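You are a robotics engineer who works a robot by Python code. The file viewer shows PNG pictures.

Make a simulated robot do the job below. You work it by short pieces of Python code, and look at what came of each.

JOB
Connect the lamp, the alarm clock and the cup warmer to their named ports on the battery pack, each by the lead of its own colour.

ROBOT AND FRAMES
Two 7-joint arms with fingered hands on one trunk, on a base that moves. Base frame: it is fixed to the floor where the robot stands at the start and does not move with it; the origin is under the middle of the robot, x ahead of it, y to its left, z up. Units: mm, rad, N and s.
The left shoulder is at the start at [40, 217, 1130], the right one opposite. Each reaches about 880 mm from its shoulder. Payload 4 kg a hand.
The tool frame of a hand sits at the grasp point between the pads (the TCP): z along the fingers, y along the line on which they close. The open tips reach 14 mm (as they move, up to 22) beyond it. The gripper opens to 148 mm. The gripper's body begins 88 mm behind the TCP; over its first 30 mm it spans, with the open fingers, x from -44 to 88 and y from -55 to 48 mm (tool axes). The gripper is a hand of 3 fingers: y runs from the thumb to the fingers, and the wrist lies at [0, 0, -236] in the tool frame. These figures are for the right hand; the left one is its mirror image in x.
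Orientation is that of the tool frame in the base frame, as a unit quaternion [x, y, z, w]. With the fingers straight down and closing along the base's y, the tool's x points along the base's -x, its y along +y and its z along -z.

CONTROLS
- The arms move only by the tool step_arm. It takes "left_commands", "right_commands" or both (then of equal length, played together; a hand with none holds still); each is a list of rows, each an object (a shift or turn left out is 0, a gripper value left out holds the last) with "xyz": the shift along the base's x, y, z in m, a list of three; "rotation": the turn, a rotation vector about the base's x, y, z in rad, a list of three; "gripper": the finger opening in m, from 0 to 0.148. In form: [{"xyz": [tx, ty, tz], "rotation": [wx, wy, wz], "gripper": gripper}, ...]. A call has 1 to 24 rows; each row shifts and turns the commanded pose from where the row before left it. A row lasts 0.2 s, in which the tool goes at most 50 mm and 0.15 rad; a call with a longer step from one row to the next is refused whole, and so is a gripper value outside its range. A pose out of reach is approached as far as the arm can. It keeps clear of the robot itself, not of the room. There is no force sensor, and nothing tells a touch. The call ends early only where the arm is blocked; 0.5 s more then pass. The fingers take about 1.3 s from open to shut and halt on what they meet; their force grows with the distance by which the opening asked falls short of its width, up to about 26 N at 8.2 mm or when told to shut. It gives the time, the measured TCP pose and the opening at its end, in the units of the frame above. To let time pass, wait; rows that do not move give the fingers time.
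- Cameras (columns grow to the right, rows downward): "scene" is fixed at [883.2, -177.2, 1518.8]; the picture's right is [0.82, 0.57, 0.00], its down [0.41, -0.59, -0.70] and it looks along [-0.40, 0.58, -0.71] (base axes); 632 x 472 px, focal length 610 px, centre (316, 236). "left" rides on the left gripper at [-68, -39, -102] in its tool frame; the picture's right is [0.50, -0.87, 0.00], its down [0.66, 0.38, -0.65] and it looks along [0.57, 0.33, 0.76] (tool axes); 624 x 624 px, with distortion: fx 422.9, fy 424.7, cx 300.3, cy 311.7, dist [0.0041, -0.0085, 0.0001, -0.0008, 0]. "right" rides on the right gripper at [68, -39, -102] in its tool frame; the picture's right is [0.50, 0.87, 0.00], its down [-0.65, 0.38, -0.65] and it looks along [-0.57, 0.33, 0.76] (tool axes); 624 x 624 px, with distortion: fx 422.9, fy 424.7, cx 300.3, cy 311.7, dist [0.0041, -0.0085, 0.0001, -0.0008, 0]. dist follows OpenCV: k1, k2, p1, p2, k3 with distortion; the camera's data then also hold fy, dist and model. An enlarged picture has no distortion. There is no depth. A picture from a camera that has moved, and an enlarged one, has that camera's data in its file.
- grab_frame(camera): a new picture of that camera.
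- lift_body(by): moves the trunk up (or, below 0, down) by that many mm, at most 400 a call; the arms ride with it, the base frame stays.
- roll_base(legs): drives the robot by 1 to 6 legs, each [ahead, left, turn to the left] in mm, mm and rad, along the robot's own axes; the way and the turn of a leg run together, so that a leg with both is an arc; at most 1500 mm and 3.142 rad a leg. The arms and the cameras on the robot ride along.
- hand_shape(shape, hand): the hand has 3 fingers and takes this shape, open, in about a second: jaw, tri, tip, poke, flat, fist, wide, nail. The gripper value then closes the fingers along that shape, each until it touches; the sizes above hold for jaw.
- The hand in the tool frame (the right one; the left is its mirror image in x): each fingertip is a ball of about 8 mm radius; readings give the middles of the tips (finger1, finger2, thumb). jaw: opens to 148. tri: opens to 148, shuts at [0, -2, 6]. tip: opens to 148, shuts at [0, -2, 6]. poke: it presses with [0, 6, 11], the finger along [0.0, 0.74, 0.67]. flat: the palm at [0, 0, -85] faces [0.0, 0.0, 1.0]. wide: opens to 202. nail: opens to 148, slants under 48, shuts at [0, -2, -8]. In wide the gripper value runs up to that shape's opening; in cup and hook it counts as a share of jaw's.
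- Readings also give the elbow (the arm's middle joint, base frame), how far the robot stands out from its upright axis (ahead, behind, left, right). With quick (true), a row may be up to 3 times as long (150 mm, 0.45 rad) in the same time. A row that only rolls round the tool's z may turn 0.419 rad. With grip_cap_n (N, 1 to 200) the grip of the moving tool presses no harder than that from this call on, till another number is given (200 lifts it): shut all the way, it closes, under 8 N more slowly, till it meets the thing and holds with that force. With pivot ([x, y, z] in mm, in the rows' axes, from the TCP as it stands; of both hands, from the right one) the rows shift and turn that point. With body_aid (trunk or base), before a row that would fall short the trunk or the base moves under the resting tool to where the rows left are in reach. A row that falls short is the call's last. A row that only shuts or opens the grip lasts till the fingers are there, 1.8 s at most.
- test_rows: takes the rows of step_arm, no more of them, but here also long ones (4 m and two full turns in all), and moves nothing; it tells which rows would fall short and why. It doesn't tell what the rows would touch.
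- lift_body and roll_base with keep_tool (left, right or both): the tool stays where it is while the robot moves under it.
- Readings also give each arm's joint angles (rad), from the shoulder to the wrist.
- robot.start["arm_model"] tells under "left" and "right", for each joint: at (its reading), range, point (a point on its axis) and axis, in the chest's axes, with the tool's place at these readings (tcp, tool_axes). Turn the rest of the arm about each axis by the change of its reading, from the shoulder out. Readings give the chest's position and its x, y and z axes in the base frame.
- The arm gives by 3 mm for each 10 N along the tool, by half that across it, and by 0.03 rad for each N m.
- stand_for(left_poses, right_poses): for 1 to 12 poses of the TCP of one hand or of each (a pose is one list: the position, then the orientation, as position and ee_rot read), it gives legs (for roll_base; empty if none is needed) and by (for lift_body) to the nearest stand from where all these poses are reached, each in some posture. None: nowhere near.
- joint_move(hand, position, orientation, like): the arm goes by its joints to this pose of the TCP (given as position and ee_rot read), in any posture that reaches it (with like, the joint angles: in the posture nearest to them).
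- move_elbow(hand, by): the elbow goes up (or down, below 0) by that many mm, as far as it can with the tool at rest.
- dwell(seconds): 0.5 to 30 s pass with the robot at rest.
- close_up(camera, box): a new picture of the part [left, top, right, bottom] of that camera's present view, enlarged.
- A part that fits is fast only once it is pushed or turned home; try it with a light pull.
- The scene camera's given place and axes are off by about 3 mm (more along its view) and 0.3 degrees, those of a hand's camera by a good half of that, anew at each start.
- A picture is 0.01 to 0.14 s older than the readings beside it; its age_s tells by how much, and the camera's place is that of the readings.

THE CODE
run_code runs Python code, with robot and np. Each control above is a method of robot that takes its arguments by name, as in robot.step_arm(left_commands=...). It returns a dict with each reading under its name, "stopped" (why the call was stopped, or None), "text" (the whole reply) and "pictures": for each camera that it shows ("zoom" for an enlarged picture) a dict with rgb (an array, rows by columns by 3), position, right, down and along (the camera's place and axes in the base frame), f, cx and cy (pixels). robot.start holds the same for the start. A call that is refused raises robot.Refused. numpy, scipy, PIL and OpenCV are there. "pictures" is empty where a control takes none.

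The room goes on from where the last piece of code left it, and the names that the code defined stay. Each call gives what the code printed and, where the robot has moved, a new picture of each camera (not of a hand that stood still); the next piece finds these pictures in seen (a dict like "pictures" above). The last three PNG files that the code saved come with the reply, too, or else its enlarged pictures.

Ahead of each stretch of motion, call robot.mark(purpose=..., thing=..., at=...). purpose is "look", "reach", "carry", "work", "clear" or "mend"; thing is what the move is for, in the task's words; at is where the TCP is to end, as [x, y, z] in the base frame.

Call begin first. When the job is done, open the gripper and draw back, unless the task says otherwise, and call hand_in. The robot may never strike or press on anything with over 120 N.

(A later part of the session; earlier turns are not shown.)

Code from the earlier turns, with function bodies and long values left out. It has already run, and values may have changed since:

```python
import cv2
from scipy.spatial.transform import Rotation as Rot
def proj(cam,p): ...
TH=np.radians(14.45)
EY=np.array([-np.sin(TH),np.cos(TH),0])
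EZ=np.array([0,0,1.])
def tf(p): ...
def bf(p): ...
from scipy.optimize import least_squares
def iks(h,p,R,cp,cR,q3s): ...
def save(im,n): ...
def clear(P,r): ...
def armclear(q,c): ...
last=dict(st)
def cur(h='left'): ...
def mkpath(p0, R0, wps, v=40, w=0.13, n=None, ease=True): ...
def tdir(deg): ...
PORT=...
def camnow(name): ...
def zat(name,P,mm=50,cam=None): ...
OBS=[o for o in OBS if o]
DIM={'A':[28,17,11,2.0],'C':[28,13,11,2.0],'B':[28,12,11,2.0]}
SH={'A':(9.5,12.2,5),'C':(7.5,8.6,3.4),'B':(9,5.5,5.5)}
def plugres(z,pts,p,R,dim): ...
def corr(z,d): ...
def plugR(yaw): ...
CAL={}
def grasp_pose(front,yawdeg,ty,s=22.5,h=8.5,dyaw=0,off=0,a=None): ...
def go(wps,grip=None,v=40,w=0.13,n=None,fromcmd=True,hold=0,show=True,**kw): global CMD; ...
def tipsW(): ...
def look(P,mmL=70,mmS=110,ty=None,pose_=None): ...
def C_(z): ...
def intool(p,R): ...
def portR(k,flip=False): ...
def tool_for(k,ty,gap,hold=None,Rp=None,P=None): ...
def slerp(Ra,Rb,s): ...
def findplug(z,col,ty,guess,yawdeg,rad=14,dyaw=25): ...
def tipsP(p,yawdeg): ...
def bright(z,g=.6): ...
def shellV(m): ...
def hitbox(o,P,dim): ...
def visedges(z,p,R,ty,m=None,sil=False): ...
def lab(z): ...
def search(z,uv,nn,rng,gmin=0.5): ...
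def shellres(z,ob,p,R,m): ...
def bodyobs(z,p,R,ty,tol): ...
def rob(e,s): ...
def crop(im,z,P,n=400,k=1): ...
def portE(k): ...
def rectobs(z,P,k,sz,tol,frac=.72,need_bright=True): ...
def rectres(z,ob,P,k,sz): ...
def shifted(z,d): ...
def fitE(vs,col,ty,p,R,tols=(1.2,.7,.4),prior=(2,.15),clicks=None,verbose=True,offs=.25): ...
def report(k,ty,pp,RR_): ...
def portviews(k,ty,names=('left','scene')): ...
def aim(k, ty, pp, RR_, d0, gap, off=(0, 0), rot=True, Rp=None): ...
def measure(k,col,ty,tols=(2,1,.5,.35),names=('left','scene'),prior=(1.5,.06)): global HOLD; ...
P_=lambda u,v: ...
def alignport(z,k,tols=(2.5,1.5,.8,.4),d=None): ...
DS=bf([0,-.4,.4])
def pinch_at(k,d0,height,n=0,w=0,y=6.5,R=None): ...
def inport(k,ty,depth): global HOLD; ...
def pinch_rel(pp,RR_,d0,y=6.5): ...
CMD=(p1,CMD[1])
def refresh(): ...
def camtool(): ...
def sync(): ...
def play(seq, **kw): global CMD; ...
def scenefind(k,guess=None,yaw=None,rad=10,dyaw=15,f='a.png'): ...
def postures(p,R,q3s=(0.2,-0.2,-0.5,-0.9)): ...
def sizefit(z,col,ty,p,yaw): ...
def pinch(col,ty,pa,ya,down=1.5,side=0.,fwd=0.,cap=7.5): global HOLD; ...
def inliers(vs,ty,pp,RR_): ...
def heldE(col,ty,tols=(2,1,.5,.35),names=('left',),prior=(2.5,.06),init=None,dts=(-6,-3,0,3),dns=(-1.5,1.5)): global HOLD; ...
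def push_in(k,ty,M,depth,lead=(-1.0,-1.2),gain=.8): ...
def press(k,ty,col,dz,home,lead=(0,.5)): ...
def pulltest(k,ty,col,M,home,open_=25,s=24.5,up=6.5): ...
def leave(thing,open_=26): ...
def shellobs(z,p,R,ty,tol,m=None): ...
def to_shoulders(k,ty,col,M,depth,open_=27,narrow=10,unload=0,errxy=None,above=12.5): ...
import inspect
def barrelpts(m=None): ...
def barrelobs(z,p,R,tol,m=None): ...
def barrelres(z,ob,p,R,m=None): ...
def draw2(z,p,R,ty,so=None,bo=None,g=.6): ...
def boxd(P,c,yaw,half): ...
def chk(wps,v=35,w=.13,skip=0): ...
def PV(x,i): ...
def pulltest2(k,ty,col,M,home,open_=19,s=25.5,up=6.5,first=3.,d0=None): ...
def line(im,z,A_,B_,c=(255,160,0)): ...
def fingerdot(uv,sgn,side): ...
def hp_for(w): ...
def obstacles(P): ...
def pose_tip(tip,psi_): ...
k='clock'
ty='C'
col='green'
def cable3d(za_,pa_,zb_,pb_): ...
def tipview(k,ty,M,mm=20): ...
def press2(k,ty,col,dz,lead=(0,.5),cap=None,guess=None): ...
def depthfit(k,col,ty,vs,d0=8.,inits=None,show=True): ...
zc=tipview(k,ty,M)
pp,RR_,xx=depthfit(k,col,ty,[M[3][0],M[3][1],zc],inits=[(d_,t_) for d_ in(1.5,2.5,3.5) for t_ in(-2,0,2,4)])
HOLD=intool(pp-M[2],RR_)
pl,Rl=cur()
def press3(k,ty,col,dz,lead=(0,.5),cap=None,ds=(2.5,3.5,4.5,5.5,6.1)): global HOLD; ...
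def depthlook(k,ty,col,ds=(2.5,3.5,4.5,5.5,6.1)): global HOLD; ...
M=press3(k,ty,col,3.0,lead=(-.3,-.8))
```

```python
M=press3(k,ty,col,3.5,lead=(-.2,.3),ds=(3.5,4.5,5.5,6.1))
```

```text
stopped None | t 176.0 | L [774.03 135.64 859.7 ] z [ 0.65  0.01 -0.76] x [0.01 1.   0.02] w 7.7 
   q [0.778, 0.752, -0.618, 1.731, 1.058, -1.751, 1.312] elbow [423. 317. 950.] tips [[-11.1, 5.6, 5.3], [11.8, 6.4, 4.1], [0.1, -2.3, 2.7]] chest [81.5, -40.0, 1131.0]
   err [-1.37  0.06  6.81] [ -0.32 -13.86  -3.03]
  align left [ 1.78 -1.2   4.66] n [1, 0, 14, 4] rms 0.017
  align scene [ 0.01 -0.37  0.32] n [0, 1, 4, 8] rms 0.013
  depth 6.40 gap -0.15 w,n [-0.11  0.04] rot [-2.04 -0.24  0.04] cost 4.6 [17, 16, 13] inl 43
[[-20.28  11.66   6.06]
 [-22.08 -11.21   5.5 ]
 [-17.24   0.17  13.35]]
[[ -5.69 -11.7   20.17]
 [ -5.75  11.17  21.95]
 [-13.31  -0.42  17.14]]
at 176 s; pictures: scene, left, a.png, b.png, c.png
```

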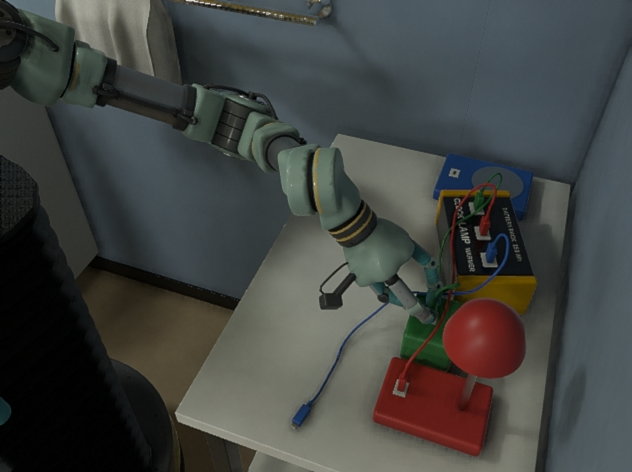

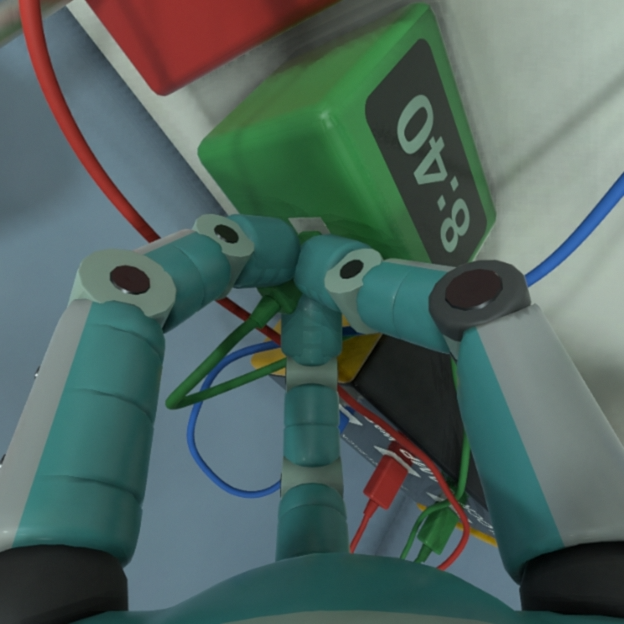

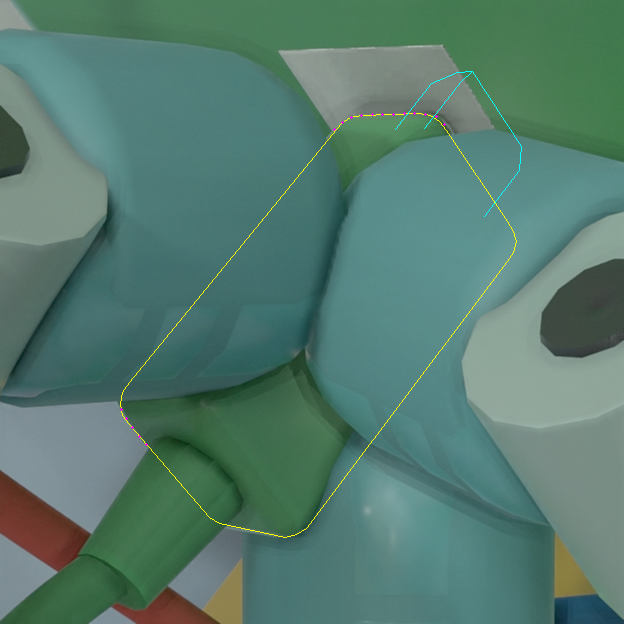

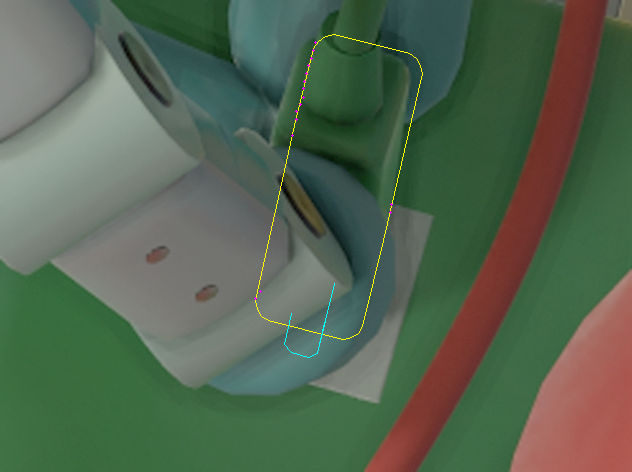

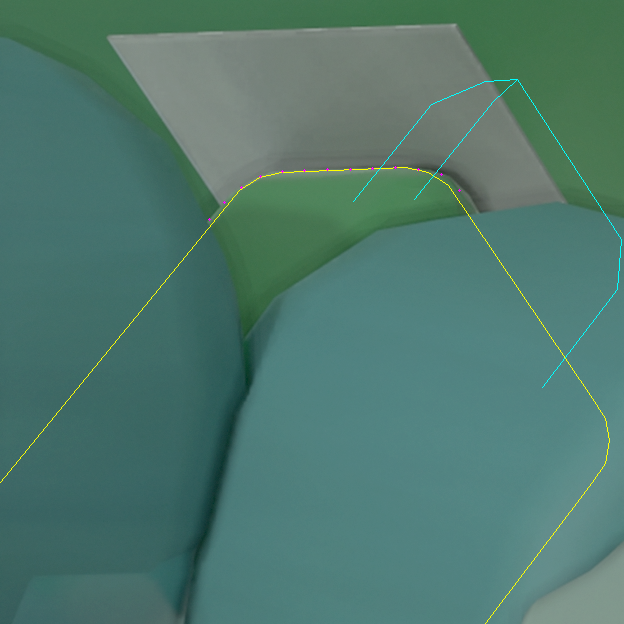

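```python
p0=CMD[0]
robot.mark(purpose='work',thing='light pull on the green plug in the clock',at=[float(v) for v in p0+EZ*11])
L=bf([.6,0,0])
play([(p0+EZ*3+L,None),(p0+EZ*6.5+L,None),(p0+EZ*9+L,None),(p0+EZ*11+L,None),(p0+EZ*11+L,None)],grip_cap_n=3.5)
M=depthlook(k,ty,col,ds=(2.5,3.5,4.5,5.5,6.1))
```

```text
stopped None | t 177.3 | L [776.05 135.85 860.7 ] z [ 0.65  0.01 -0.76] x [0.01 1.   0.01] w 7.1 
   q [0.792, 0.752, -0.618, 1.731, 1.082, -1.773, 1.318] elbow [426. 317. 956.] tips [[-11.7, 4.7, 5.2], [13.3, 6.2, 5.0], [0.6, -4.9, 4.2]] chest [83.8, -40.3, 1131.4]
   err [ 0.04  0.26 -3.19] [-2.24 -4.11 -2.73]
  align left [ 0.39 -1.07  2.28] n [1, 0, 14, 4] rms 0.006
  align scene [-0.01 -0.52  0.58] n [2, 1, 4, 6] rms 0.018
  depth 6.23 gap 0.02 w,n [-0.05  0.04] rot [ 0.29 -2.49 -1.23] cost 8.8 [25, 15, 15] inl 47
[[-22.68  12.08   6.51]
 [-23.67 -12.93   5.75]
 [-16.82  -0.11  14.35]]
[[ -5.73 -12.44  22.7 ]
 [ -4.59  12.54  24.19]
 [-13.65  -0.02  17.45]]
at 177 s; pictures: scene, left, a.png, b.png, c.png
```

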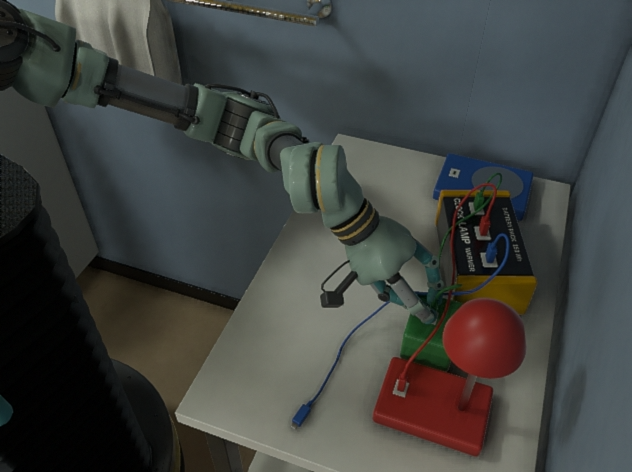

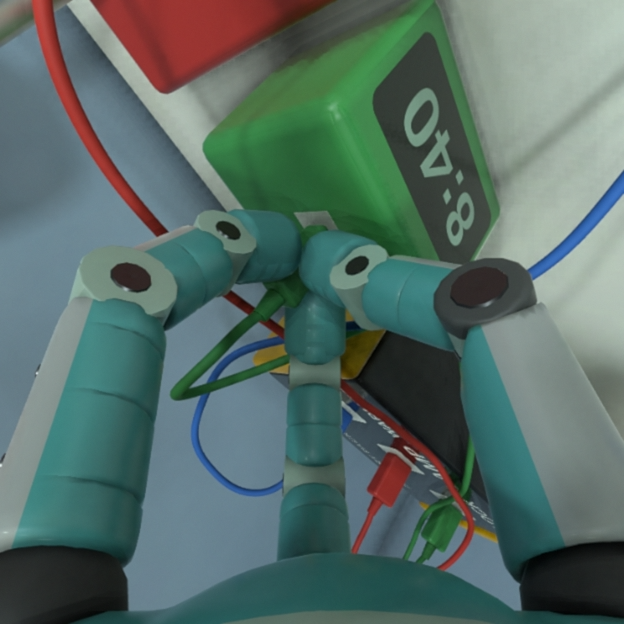

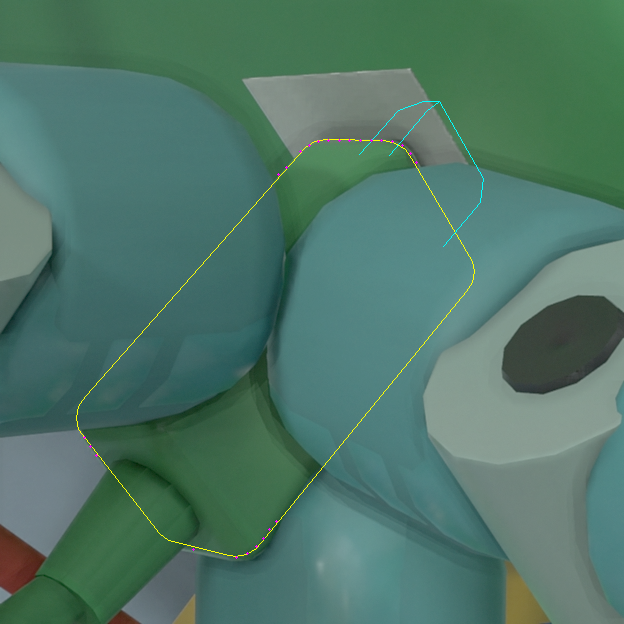

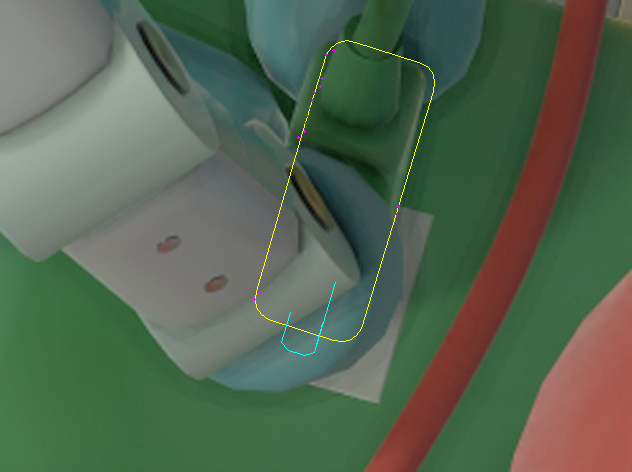

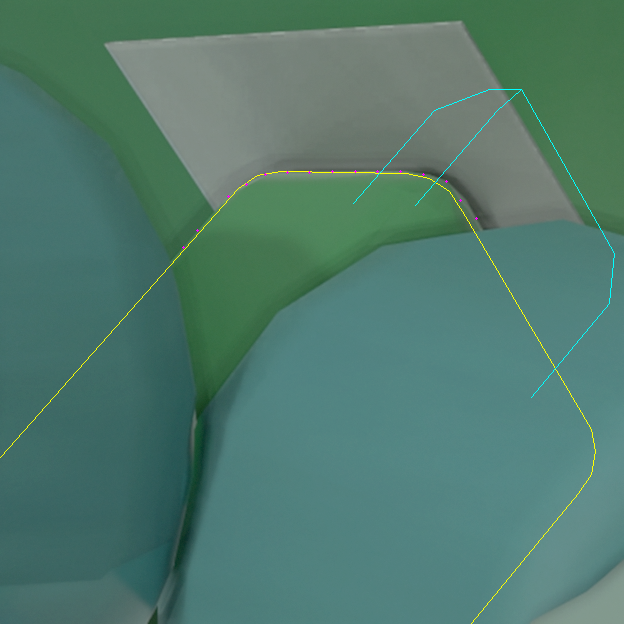

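```python
ZCLIP=None;AVOID=None;PLUGGED=['pW','pL','pC','lamp','clock']
pb,yb=scenefind('blueC',guess=[654,-44],yaw=-97,rad=12,dyaw=20)
zs=shifted(C_(zat('scene',pb-tdir(yb)*12,70)),DS);zr_=C_(zat('right',pb-tdir(yb)*12,70))
pb,Rb,ims=fitE([zs],'blue','C',pb,plugR(np.radians(yb)+TH),tols=(1.5,1,.5,.3),prior=(1.0,.05));yb=float(np.degrees(np.arctan2(*tf(Rb[:,0])[[1,0]])));print(tf(pb),yb,tf(Rb.T))
save(ims[0],'a.png');save(bright(zr_,.7),'b.png')
z=zat('scene',bf([690,60,800]),300);save(bright(z,.7),'c.png')
pG,RG=grasp_pose(pb,yb,'C',s=21.5,h=8);postures(pG,RG);print(robot.start['arm_model']['left']['range'])
HP=hp_for(27);p0,R0=CMD
wps=[(p0-R0[:,2]*34+EZ*14,R0),(bf([700,95,900]),slerp(R0,RG,.35)),(bf([664,15,858]),slerp(R0,RG,.85)),(pG+EZ*18-tdir(yb)*2,RG)]
path=chk(wps,v=35)
```

```text
scene blueC [657.44 -47.54 785.1 ] yaw -101.7 n 274 rms 0.07
  fit cost 6.3 n [(36, 89)] sd [0.27 0.34 0.84 0.63 0.48 0.17] offs []
[657.46 -47.81 785.45] -101.70368303120704 [[-0.2  -0.98  0.  ]
 [ 0.98 -0.2  -0.01]
 [ 0.01 -0.    1.  ]]
   [ 0.72  0.16  0.2   1.22  1.96 -2.64  2.82] [428. 136. 884.]
   [ 0.72  0.39 -0.2   1.22  2.   -2.15  2.62] [432. 205. 898.]
   [ 0.78  0.53 -0.5   1.22  2.09 -1.86  2.5 ] [441. 246. 924.]
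   [ 0.93  0.67 -0.9   1.22  2.24 -1.54  2.35] [455. 279. 968.]
[[-1.15192, 2.96706], [-0.40143, 2.56563], [-2.56563, 2.56563], [0.03491, 2.51327], [-2.86234, 2.86234], [-2.86234, 2.86234], [-3.00197, 3.00197]]
rows 18
0 [769. 136. 879.] [(0, 'clock', 1), (42, 'pack', 1)]
1 [753. 135. 904.] [(23, 'clock', 1), (55, 'head', 4)]
2 [740. 132. 904.] [(30, 'clock', 1), (59, 'head', 4)]
3 [729. 126. 903.] [(38, 'clock', 1), (62, 'head', 4)]
4 [719. 117. 902.] [(48, 'clock', 1), (63, 'head', 4)]
5 [710. 108. 902.] [(58, 'clock', 1), (63, 'head', 4)]
6 [702.  98. 900.] [(63, 'head', 4), (67, 'clock', 1)]
7 [696.  89. 899.] [(63, 'head', 4), (72, 'lamp', 0)]
8 [690.  81. 896.] [(63, 'head', 4), (71, 'lamp', 0)]
9 [684.  72. 893.] [(65, 'head', 4), (70, 'lamp', 0)]
10 [678.  62. 888.] [(67, 'head', 4), (69, 'lamp', 0)]
11 [673.  52. 882.] [(67, 'lamp', 2), (69, 'head', 6)]
12 [669.  42. 876.] [(63, 'lamp', 2), (70, 'head', 6)]
13 [666.  30. 868.] [(60, 'lamp', 17), (62, 'head', 16)]
14 [664.  17. 859.] [(52, 'lamp', 4), (53, 'head', 16)]
15 [663.   2. 847.] [(43, 'lamp', 4), (44, 'table', 1)]
16 [662. -17. 827.] [(25, 'table', 1), (40, 'lamp', 4)]
17 [662. -26. 816.] [(15, 'table', 0), (37, 'lamp', 6)]
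every row is in reach
left fingertips at the last pose, as now bent (base frame): [[659.0, 140.0, 809.0], [634.0, 140.0, 808.0], [647.0, 134.0, 816.0]]
at 177 s; pictures: scene, a.png, b.png, c.png
```

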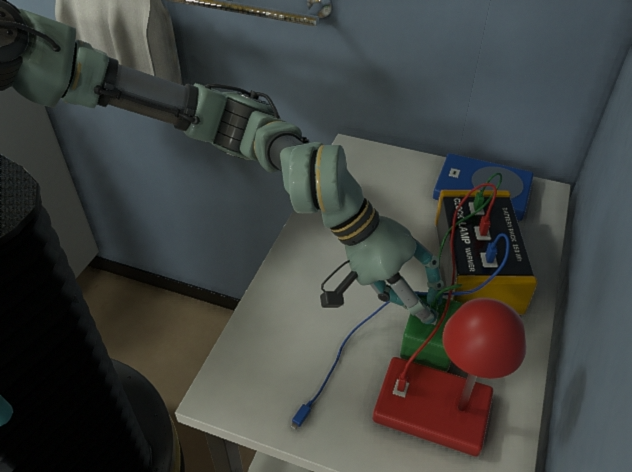

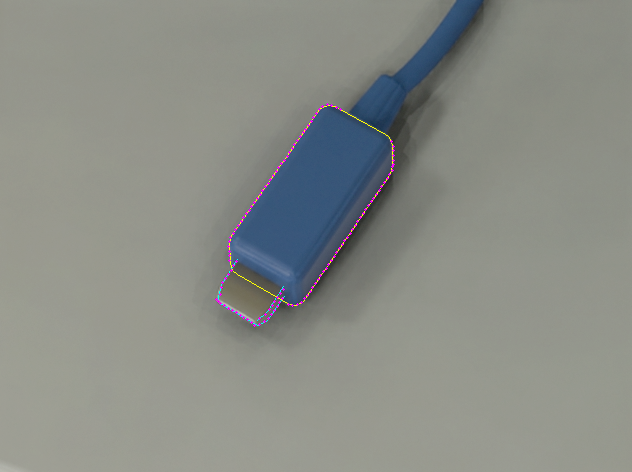

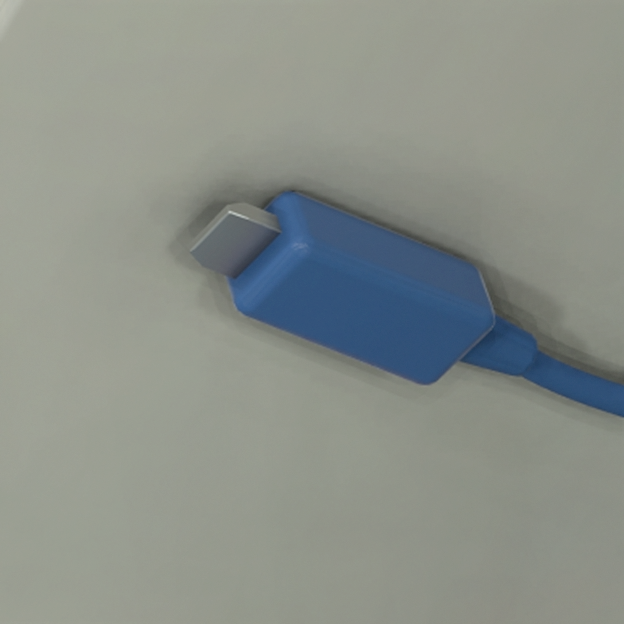

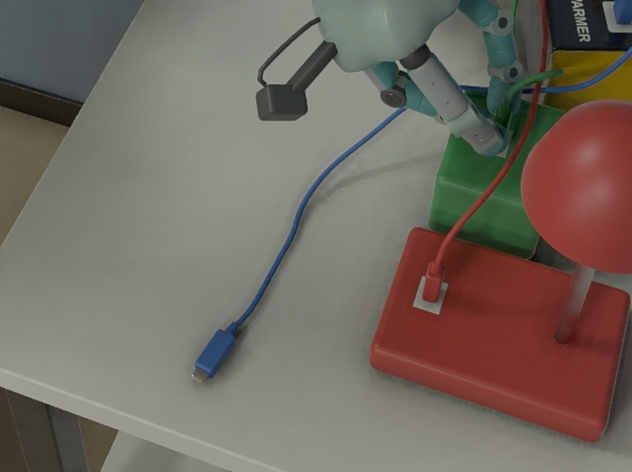

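```python
p0,R0=leave('green plug in the clock',open_=24)
robot.mark(purpose='reach',thing='small blue plug',at=[float(v) for v in pG])
wps=[(p0-R0[:,2]*34+EZ*14,R0),(bf([700,95,900]),slerp(R0,RG,.35)),(bf([664,15,858]),slerp(R0,RG,.85)),(pG+EZ*17-tdir(yb)*2,RG)]
go(wps,grip=lambda i,n:24 if i<3 else 28,v=35,hold=1)
sync();a,b=look(pb-tdir(yb)*12,60,80)
pa,ya,im=findplug(a,'blue','C',pb,yb,rad=8,dyaw=10);pp,RR_,im=sizefit(a,'blue','C',pa,ya);save(im,'a.png');save(bright(b,.7),'b.png');print(tipsP(pp,ya),tipsW())
```

```text
stopped None | t 178.9 | L [772.6  135.29 868.8 ] z [ 0.65  0.   -0.76] x [0.01 1.   0.01] w 24.5 
   q [0.801, 0.756, -0.616, 1.747, 1.101, -1.801, 1.335] elbow [427. 317. 955.] tips [[-17.4, 10.5, 5.6], [18.3, 11.2, 6.2], [-0.3, -20.9, 5.9]] chest [83.7, -40.4, 1131.4]
   err [-0.83 -0.26 -2.16] [-1.81 -4.65 -3.89]
stopped None | t 182.9 | L [661.55 -24.76 815.9 ] z [-0.14 -0.7  -0.7 ] x [-0.98  0.2  -0.  ] w 27.6 
   q [0.827, 0.606, -0.6, 1.297, 2.147, -1.789, 2.534] elbow [444. 269. 941.] tips [[-18.2, 11.2, 5.8], [19.0, 11.5, 6.7], [-0.2, -22.3, 5.4]] chest [84.0, -40.6, 1131.7]
   rows 19 err [-0.38  1.46  0.49] [ 4.82 -3.17 -1.44]
left blueC [657.39 -48.59 785.1 ] yaw -101.9 n 297 rms 0.09
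  fit cost 3.1 n [(27, 67)] sd [0.2  0.24 0.39 0.73 0.46 0.33] offs []
  size fit [656.7  -49.12 783.86] t [-0.2  -0.98 -0.  ]
[[-28.65  15.96  19.41]
 [-28.16 -21.24  18.62]
 [ -5.46  -1.97  43.64]] [[678.24 -24.39 803.27]
 [641.74 -17.18 802.47]
 [655.9  -43.37 827.5 ]]
at 183 s; pictures: scene, left, a.png, b.png
```

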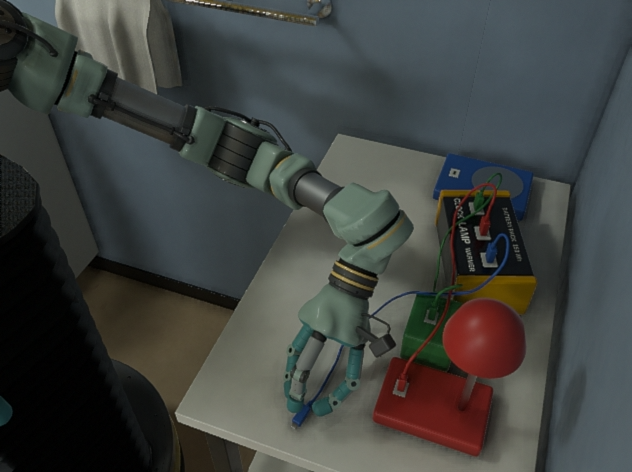

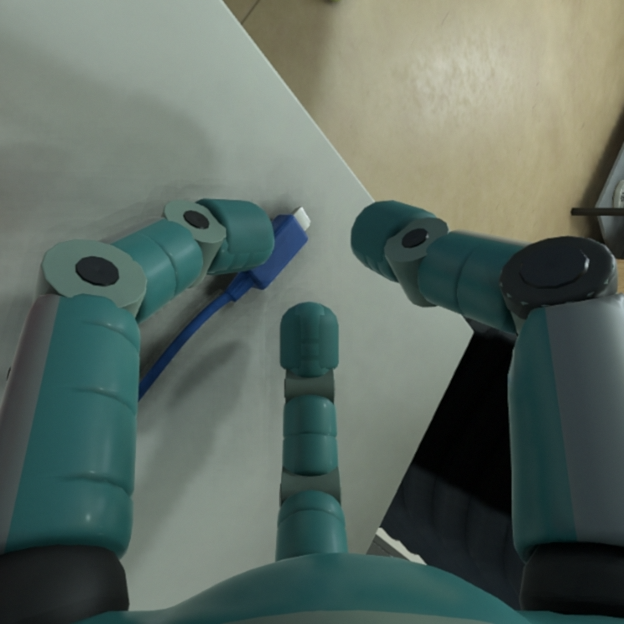

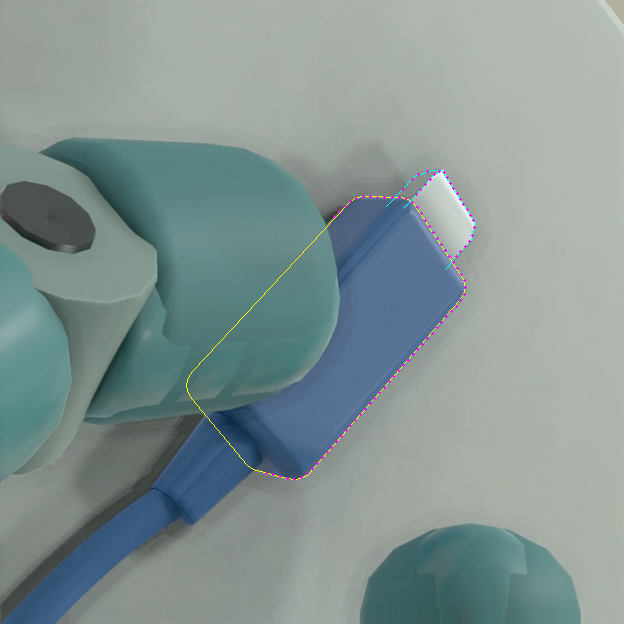

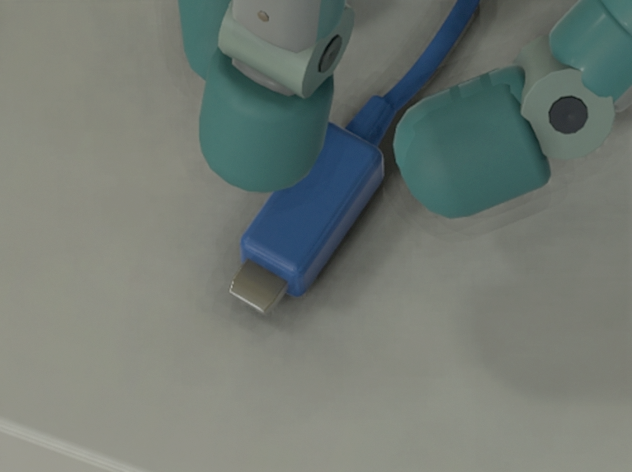

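```python
pa=pp.copy();w_=np.cross(EZ,tdir(ya));dv=tdir(ya)*4.4+w_*2.4-EZ*16.2
go([(CMD[0]+dv*[.85,.85,.45],CMD[1]),(CMD[0]+dv,CMD[1])],n=4,hold=1)
sync();a=zat('left',pa-tdir(ya)*12,60)
pp,RR_,ims=fitE([C_(a)],'blue','C',pa,plugR(np.radians(ya)+TH),tols=(3,2,1,.5,.3),prior=(2.5,.03));ya=float(np.degrees(np.arctan2(*tf(RR_[:,0])[[1,0]])));save(ims[0],'a.png');print(tf(pp),ya);print(tipsP(pp,ya),tipsW())
```

```text
stopped None | t 184.0 | L [661.77 -31.53 800.4 ] z [-0.14 -0.7  -0.7 ] x [-0.98  0.2  -0.  ] w 27.4 
   q [0.817, 0.579, -0.6, 1.26, 2.117, -1.77, 2.494] elbow [444. 260. 935.] tips [[-18.2, 11.2, 5.8], [19.3, 10.3, 6.5], [-0.2, -22.3, 5.4]] chest [83.8, -40.6, 1131.8]
   rows 5 err [-1.6  -0.5   1.19] [ 4.82 -3.17 -1.44]
  fit cost 9.8 n [(30, 96)] sd [0.13 0.13 0.21 0.82 0.43 0.29] offs []
[657.53 -48.13 783.92] -101.99011193607689
[[-21.94  18.13   3.43]
 [-20.68 -19.36   3.53]
 [  1.27   0.18  27.62]] [[679.82 -30.44 787.35]
 [642.88 -23.88 787.45]
 [657.43 -49.41 811.54]]
at 184 s; pictures: scene, left, a.png
```

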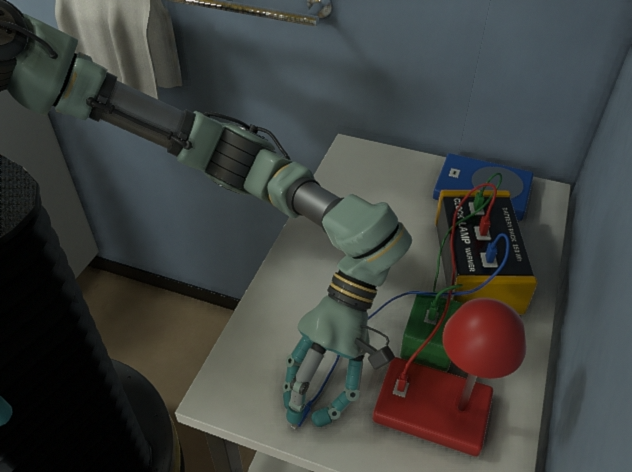

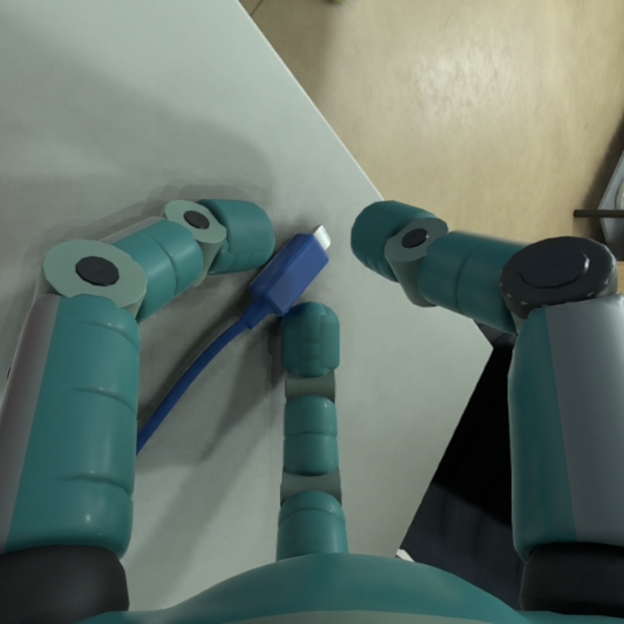

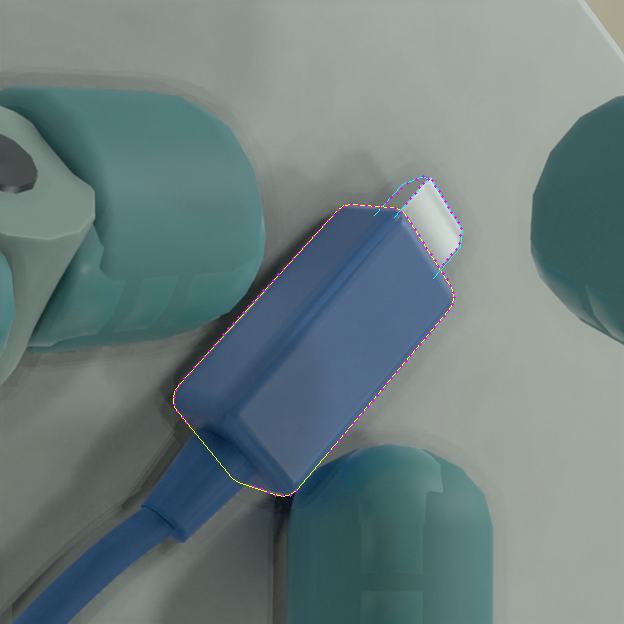

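```python
pa=pp.copy();k='warmer';ty='C';col='blue'
pinch('blue','C',pa,ya,down=2.4,side=0.6,fwd=-2.0,cap=7.5)
robot.mark(purpose='carry',thing='small blue plug',at=[float(v) for v in PORT['warmer']+EZ*30])
p0,R0=CMD
play([(p0+EZ*6,None),(p0+EZ*14+EY*2,None),(p0+EZ*22+EY*6,None)])
HOLD=(np.array([-1.2,-6.4,24.8]),HOLD[1])
vs=heldE('blue','C',init=HOLD,names=('left','scene'),dts=(-2,0,2),dns=(-.7,.7),prior=(1.5,.05))
```

```text
stopped None | t 186.1 | L [663.28 -29.65 797.2 ] z [-0.14 -0.7  -0.7 ] x [-0.98  0.2  -0.  ] w 8.2 
   q [0.813, 0.579, -0.599, 1.248, 2.114, -1.768, 2.482] elbow [444. 260. 934.] tips [[-11.8, 4.6, 5.5], [12.8, 4.6, 5.6], [-0.5, -4.3, 2.5]] chest [83.9, -40.6, 1131.7]
   err [-1.08 -0.45  0.39] [ 4.82 -3.17 -1.44]
[[674.7  -32.77 790.09]
 [650.61 -27.82 789.97]
 [662.79 -34.44 798.53]]
stopped None | t 187.2 | L [663.03 -24.22 818.4 ] z [-0.14 -0.7  -0.7 ] x [-0.98  0.2  -0.  ] w 7.8 
   q [0.84, 0.609, -0.611, 1.288, 2.154, -1.787, 2.529] elbow [446. 267. 945.] tips [[-11.8, 4.6, 5.5], [11.9, 4.2, 4.7], [-0.5, -4.3, 2.5]] chest [83.9, -40.5, 1131.7]
   err [-1.34 -1.02 -0.41] [ 7.55 -3.    0.38]
  inliers 38.4 in tool [-1.25 -5.66 24.32] change (t,w,n) [-0.86  0.05 -0.19] [0.03 1.44 1.58]
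  tips in plug [[-20.5, 11.0, 5.3], [-21.4, -12.7, 6.1], [-16.9, -0.4, 13.8]]
at 187 s; pictures: scene, left, a.png, b.png
```

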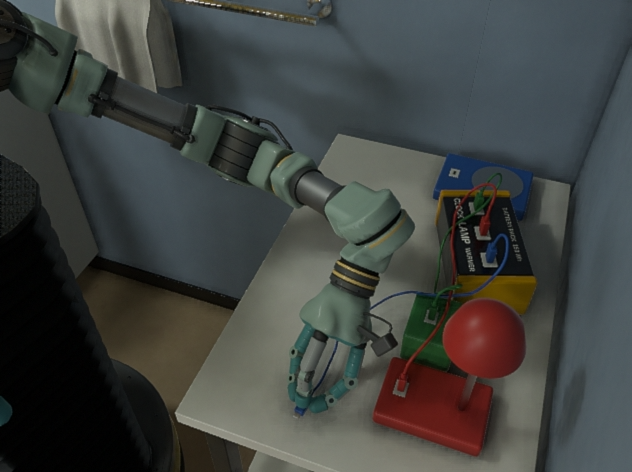

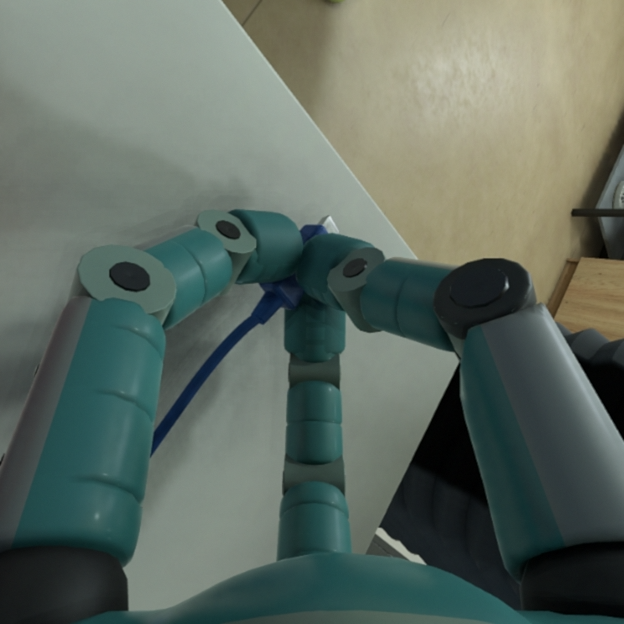

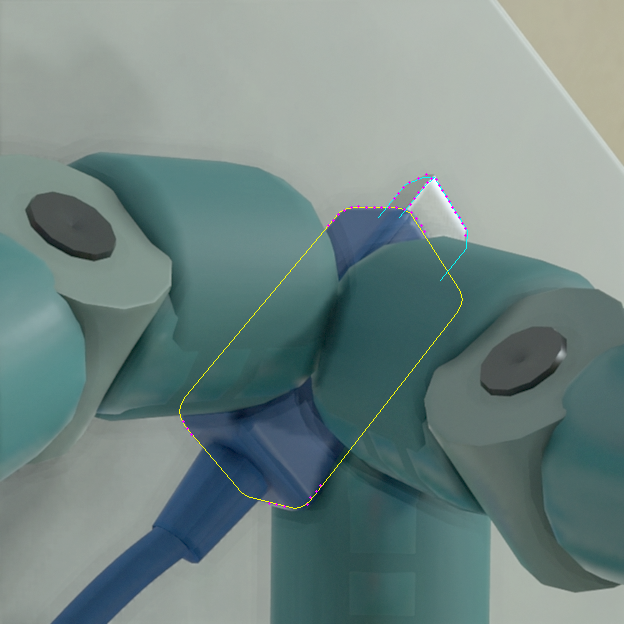

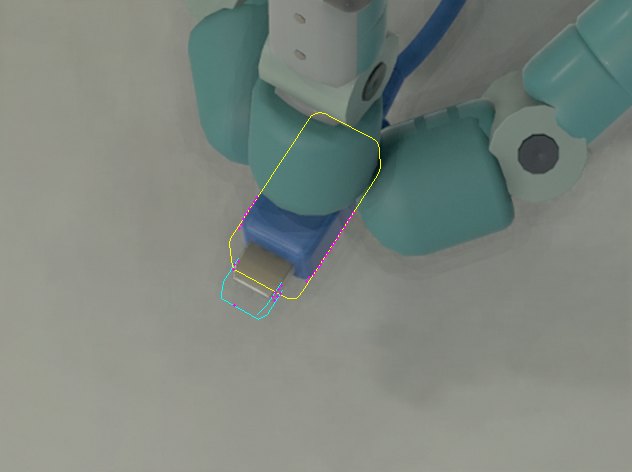

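```python
DWL=bf([1.5,-5.0,1.8])
pI,RI=tool_for(k,ty,13,P=PORT[k]-DWL);print(tf(pI),tf(RI.T));postures(pI,RI)
HP=hp_for(10);p0,R0=CMD
wps1=[(bf([660,10,872]),slerp(R0,RI,.2)),(bf([662,150,945]),slerp(R0,RI,.7)),(bf([678,335,955]),RI)]
path=chk(wps1,v=38)
go(wps1,v=38)
z=zat('scene',bf([770,250,870]),330);save(bright(z,.7),'a.png')
z=zat('right',bf([780,200,870]),300);save(bright(z,.7),'b.png')
```

```text
[740.89 502.5  845.25] [[ 0.03  1.    0.02]
 [ 0.73 -0.04  0.68]
 [ 0.68 -0.   -0.73]]
   [ 0.29  1.04  0.2   1.19  1.39 -1.26  0.1 ] [315. 428. 971.]
   [ 0.29  1.26 -0.2   1.19  1.56 -0.94  0.14] [ 305.  459. 1031.]
   [ 0.42  1.36 -0.5   1.19  1.65 -0.8   0.13] [ 307.  466. 1060.]
   [ 0.68  1.42 -0.9   1.19  1.73 -0.68  0.11] [ 311.  469. 1084.]
rows 17
0 [663. -19. 828.] [(29, 'table', 1), (40, 'lamp', 6)]
1 [662.  -9. 847.] [(47, 'table', 1), (47, 'lamp', 4)]
2 [660.   3. 864.] [(60, 'lamp', 4), (61, 'head', 16)]
3 [660.  15. 877.] [(73, 'head', 6), (74, 'lamp', 17)]
4 [660.  29. 890.] [(76, 'head', 6), (84, 'lamp', 2)]
5 [660.  44. 902.] [(80, 'head', 4), (94, 'lamp', 2)]
6 [660.  60. 913.] [(84, 'head', 4), (103, 'lamp', 0)]
7 [661.  78. 923.] [(91, 'head', 4), (112, 'lamp', 0)]
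8 [661.  97. 932.] [(100, 'head', 4), (113, 'clock', 0)]
9 [661. 118. 939.] [(112, 'head', 4), (112, 'clock', 0)]
10 [662. 142. 944.] [(114, 'clock', 0), (125, 'head', 4)]
11 [663. 169. 947.] [(117, 'clock', 0), (141, 'head', 4)]
12 [665. 204. 950.] [(125, 'clock', 0), (142, 'pack', 1)]
13 [669. 241. 953.] [(132, 'pack', 1), (141, 'clock', 0)]
14 [672. 279. 954.] [(123, 'pack', 1), (137, 'pC', 1)]
15 [676. 316. 955.] [(114, 'pack', 1), (124, 'pC', 1)]
16 [678. 335. 955.] [(110, 'pack', 8), (120, 'pC', 1)]
every row is in reach
left fingertips at the last pose, as now bent (base frame): [[581.0, 484.0, 954.0], [576.0, 507.0, 954.0], [571.0, 494.0, 949.0]]
stopped None | t 191.2 | L [678.39 335.53 955.2 ] z [ 0.68 -0.   -0.73] x [0.03 1.   0.03] w 7.3 
   q [0.178, 1.162, 0.201, 2.004, 1.452, -1.728, 1.025] elbow [ 295.  457. 1004.] tips [[-11.8, 4.6, 5.5], [11.9, 4.2, 4.7], [0.1, -3.9, 4.0]] chest [82.9, -37.5, 1132.7]
   rows 17 err [0.39 0.53 0.2 ] [ 3.8  -2.04 -4.57]
at 191 s; pictures: scene, left, a.png, b.png
```

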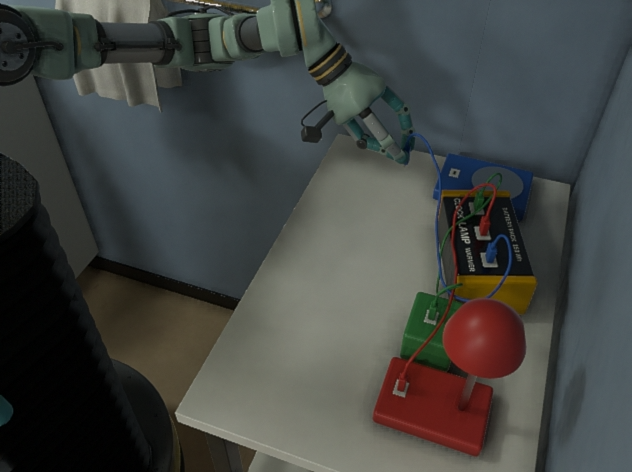

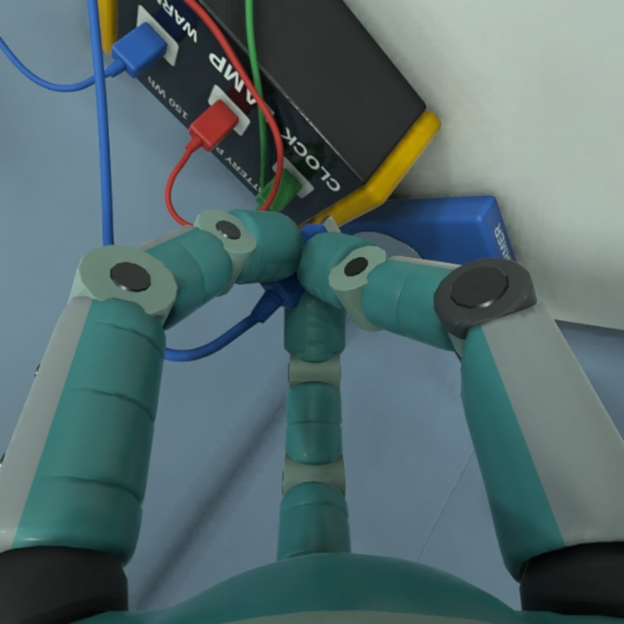

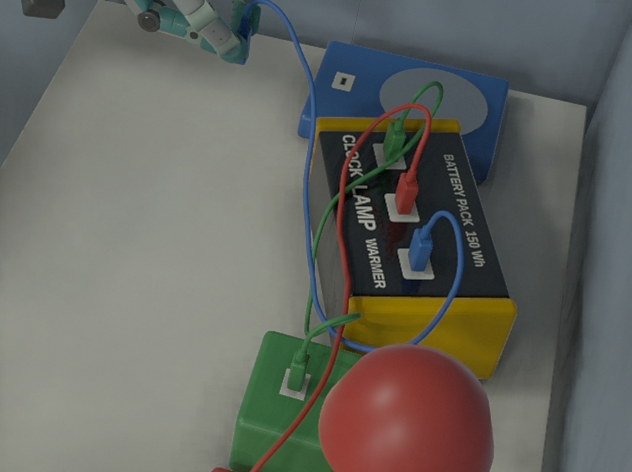

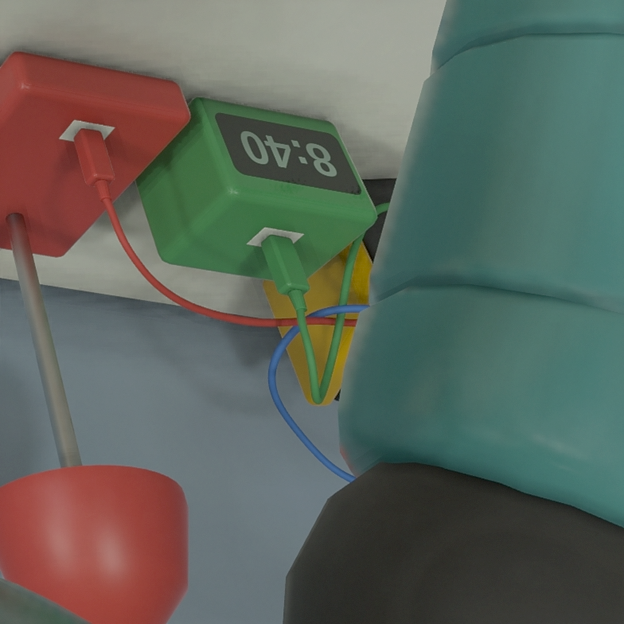

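```python
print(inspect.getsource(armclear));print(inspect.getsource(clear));print(OBS)
cs=camnow('scene');im=bright(cs,.7);csc=corr(cs,CAL['scene'])
for P_a,P_b in (([150,555,1015],[480,555,1015]),):
    cv2.polylines(im,[np.round(proj(csc,bf([P_a,P_b]))).astype(np.int32)],False,(255,0,0),1)
save(cv2.resize(im,None,fx=2,fy=2),'a.png')
wps2=[(bf([712,450,915]),RI),(pI+EZ*16+bf([-8,-10,0]),RI),(pI,RI)]
for pp_,R_ in mkpath(CMD[0],CMD[1],wps2,v=38):
    L_=[(q.round(2)[2],tf(el).round()) for q,el in iks('left',pp_,R_,np.array(last['chest position']),np.eye(3),(0.8,0.5,0.2,-0.2,-.6)) if q[5]<0 and q[1]<1.6]
    print(tf(pp_).round(),'wrist',tf(pp_-R_[:,2]*236).round(),[(float(a_),b_.tolist()) for a_,b_ in L_])
```

```text
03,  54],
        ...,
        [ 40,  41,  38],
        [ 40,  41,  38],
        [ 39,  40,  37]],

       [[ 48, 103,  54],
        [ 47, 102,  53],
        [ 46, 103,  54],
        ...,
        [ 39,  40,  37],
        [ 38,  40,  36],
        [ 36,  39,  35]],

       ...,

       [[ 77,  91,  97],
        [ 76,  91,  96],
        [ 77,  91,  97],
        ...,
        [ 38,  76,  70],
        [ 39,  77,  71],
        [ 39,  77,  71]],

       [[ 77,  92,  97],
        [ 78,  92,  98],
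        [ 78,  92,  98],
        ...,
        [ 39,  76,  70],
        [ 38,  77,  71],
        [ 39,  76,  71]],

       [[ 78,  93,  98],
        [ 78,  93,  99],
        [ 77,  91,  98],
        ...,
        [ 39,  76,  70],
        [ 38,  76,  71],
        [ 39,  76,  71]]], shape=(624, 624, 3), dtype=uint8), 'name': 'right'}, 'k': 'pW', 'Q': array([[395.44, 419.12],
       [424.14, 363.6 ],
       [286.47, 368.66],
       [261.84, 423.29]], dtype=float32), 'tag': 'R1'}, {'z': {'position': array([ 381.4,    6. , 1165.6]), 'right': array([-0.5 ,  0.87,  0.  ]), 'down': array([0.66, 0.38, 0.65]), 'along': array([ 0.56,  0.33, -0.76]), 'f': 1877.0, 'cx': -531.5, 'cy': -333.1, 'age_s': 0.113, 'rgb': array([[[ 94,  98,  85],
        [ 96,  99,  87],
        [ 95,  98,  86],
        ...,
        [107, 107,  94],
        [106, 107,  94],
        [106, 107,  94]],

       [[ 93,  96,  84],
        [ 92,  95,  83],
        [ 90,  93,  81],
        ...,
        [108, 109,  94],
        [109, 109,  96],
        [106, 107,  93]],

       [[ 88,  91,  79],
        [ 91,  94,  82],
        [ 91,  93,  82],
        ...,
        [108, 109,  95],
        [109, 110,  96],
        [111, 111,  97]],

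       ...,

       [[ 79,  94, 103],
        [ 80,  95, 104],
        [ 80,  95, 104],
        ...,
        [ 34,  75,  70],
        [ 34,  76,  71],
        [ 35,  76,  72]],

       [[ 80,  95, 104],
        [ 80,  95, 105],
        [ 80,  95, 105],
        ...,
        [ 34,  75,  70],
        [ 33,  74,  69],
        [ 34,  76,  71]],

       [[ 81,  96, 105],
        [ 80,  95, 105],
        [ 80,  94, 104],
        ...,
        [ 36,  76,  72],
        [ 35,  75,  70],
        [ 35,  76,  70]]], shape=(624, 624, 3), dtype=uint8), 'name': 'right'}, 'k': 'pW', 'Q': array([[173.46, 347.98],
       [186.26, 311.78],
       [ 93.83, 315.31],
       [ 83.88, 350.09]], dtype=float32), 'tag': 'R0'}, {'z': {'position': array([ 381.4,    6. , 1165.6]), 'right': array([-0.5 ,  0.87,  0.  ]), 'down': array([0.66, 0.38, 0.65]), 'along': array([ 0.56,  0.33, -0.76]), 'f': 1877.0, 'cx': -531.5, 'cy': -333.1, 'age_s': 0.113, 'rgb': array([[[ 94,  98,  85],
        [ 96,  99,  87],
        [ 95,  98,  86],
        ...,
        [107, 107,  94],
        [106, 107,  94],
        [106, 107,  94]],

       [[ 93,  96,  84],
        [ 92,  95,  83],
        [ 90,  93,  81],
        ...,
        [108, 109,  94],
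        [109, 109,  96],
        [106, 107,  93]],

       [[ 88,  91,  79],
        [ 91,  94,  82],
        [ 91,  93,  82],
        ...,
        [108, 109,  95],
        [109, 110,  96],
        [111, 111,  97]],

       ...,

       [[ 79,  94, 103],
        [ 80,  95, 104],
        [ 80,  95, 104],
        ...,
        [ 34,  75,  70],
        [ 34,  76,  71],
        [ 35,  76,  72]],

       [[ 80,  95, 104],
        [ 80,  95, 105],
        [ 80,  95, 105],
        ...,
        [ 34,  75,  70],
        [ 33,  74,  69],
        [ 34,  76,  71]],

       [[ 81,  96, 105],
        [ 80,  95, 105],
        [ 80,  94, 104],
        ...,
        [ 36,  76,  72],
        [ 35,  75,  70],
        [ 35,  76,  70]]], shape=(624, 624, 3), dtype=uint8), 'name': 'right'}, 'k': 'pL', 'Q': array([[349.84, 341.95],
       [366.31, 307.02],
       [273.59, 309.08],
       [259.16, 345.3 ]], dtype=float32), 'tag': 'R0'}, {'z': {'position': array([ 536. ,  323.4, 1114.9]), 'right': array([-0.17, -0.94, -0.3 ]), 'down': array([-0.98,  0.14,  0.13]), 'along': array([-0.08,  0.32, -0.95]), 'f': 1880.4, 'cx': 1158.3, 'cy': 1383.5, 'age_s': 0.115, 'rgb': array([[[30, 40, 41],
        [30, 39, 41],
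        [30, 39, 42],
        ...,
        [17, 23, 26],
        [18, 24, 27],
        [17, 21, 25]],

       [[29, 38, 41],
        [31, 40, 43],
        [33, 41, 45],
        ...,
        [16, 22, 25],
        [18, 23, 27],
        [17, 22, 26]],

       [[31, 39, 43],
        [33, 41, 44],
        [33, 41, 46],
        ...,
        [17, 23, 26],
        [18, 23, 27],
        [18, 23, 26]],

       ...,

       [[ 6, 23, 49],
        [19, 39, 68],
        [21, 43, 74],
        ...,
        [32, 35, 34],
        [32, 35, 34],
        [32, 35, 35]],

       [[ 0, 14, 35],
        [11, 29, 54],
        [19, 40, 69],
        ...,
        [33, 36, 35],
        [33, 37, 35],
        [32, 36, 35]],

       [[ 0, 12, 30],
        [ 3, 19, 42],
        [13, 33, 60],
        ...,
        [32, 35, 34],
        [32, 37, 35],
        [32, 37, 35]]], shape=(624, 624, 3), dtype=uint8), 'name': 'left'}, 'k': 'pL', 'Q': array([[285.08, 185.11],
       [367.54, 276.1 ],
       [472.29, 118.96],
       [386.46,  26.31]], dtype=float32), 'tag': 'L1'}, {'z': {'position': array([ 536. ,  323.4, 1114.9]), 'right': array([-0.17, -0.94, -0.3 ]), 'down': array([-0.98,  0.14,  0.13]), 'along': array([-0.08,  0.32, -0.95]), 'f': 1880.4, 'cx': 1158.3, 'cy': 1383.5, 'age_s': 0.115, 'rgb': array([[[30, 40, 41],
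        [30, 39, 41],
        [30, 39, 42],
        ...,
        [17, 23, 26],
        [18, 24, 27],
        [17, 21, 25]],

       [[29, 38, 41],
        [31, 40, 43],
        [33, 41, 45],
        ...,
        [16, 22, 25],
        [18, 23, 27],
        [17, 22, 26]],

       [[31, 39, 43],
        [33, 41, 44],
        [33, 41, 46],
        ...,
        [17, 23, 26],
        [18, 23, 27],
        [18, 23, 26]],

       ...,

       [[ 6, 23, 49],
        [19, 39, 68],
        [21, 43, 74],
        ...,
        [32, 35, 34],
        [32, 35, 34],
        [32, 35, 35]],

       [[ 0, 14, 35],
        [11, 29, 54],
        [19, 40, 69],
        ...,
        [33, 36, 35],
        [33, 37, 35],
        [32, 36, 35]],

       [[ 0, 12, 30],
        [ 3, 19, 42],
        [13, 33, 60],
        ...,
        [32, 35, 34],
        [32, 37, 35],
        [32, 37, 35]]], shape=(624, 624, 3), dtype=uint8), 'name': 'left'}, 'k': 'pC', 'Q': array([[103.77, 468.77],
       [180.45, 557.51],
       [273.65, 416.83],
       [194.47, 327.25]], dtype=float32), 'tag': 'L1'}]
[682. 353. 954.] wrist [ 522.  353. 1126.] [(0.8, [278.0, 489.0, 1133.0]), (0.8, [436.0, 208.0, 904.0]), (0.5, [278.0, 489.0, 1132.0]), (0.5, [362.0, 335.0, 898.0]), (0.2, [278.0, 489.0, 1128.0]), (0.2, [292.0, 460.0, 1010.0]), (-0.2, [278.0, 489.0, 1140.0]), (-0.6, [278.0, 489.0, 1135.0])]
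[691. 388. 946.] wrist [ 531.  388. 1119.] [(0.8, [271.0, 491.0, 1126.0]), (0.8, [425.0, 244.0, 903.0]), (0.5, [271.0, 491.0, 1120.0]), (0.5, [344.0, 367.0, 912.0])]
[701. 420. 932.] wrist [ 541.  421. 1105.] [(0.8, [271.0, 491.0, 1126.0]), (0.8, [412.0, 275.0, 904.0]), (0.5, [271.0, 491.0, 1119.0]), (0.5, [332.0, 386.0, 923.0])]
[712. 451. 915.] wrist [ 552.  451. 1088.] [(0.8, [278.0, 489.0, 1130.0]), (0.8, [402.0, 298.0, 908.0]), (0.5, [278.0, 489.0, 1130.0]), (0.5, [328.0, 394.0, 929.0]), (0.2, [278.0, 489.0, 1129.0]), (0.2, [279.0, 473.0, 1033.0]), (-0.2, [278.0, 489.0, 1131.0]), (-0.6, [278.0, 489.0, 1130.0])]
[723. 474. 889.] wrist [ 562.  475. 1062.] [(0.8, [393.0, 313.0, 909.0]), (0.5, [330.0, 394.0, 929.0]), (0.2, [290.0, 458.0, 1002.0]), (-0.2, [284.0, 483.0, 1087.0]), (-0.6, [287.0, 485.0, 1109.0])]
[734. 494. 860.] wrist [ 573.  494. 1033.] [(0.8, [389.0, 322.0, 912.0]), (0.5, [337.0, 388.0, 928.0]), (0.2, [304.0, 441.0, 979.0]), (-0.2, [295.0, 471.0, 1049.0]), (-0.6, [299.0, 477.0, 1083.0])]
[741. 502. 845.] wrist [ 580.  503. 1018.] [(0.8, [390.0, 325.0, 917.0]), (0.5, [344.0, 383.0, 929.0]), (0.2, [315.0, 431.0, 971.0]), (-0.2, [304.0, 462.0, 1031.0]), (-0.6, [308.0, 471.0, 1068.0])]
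at 191 s; pictures: a.png
```

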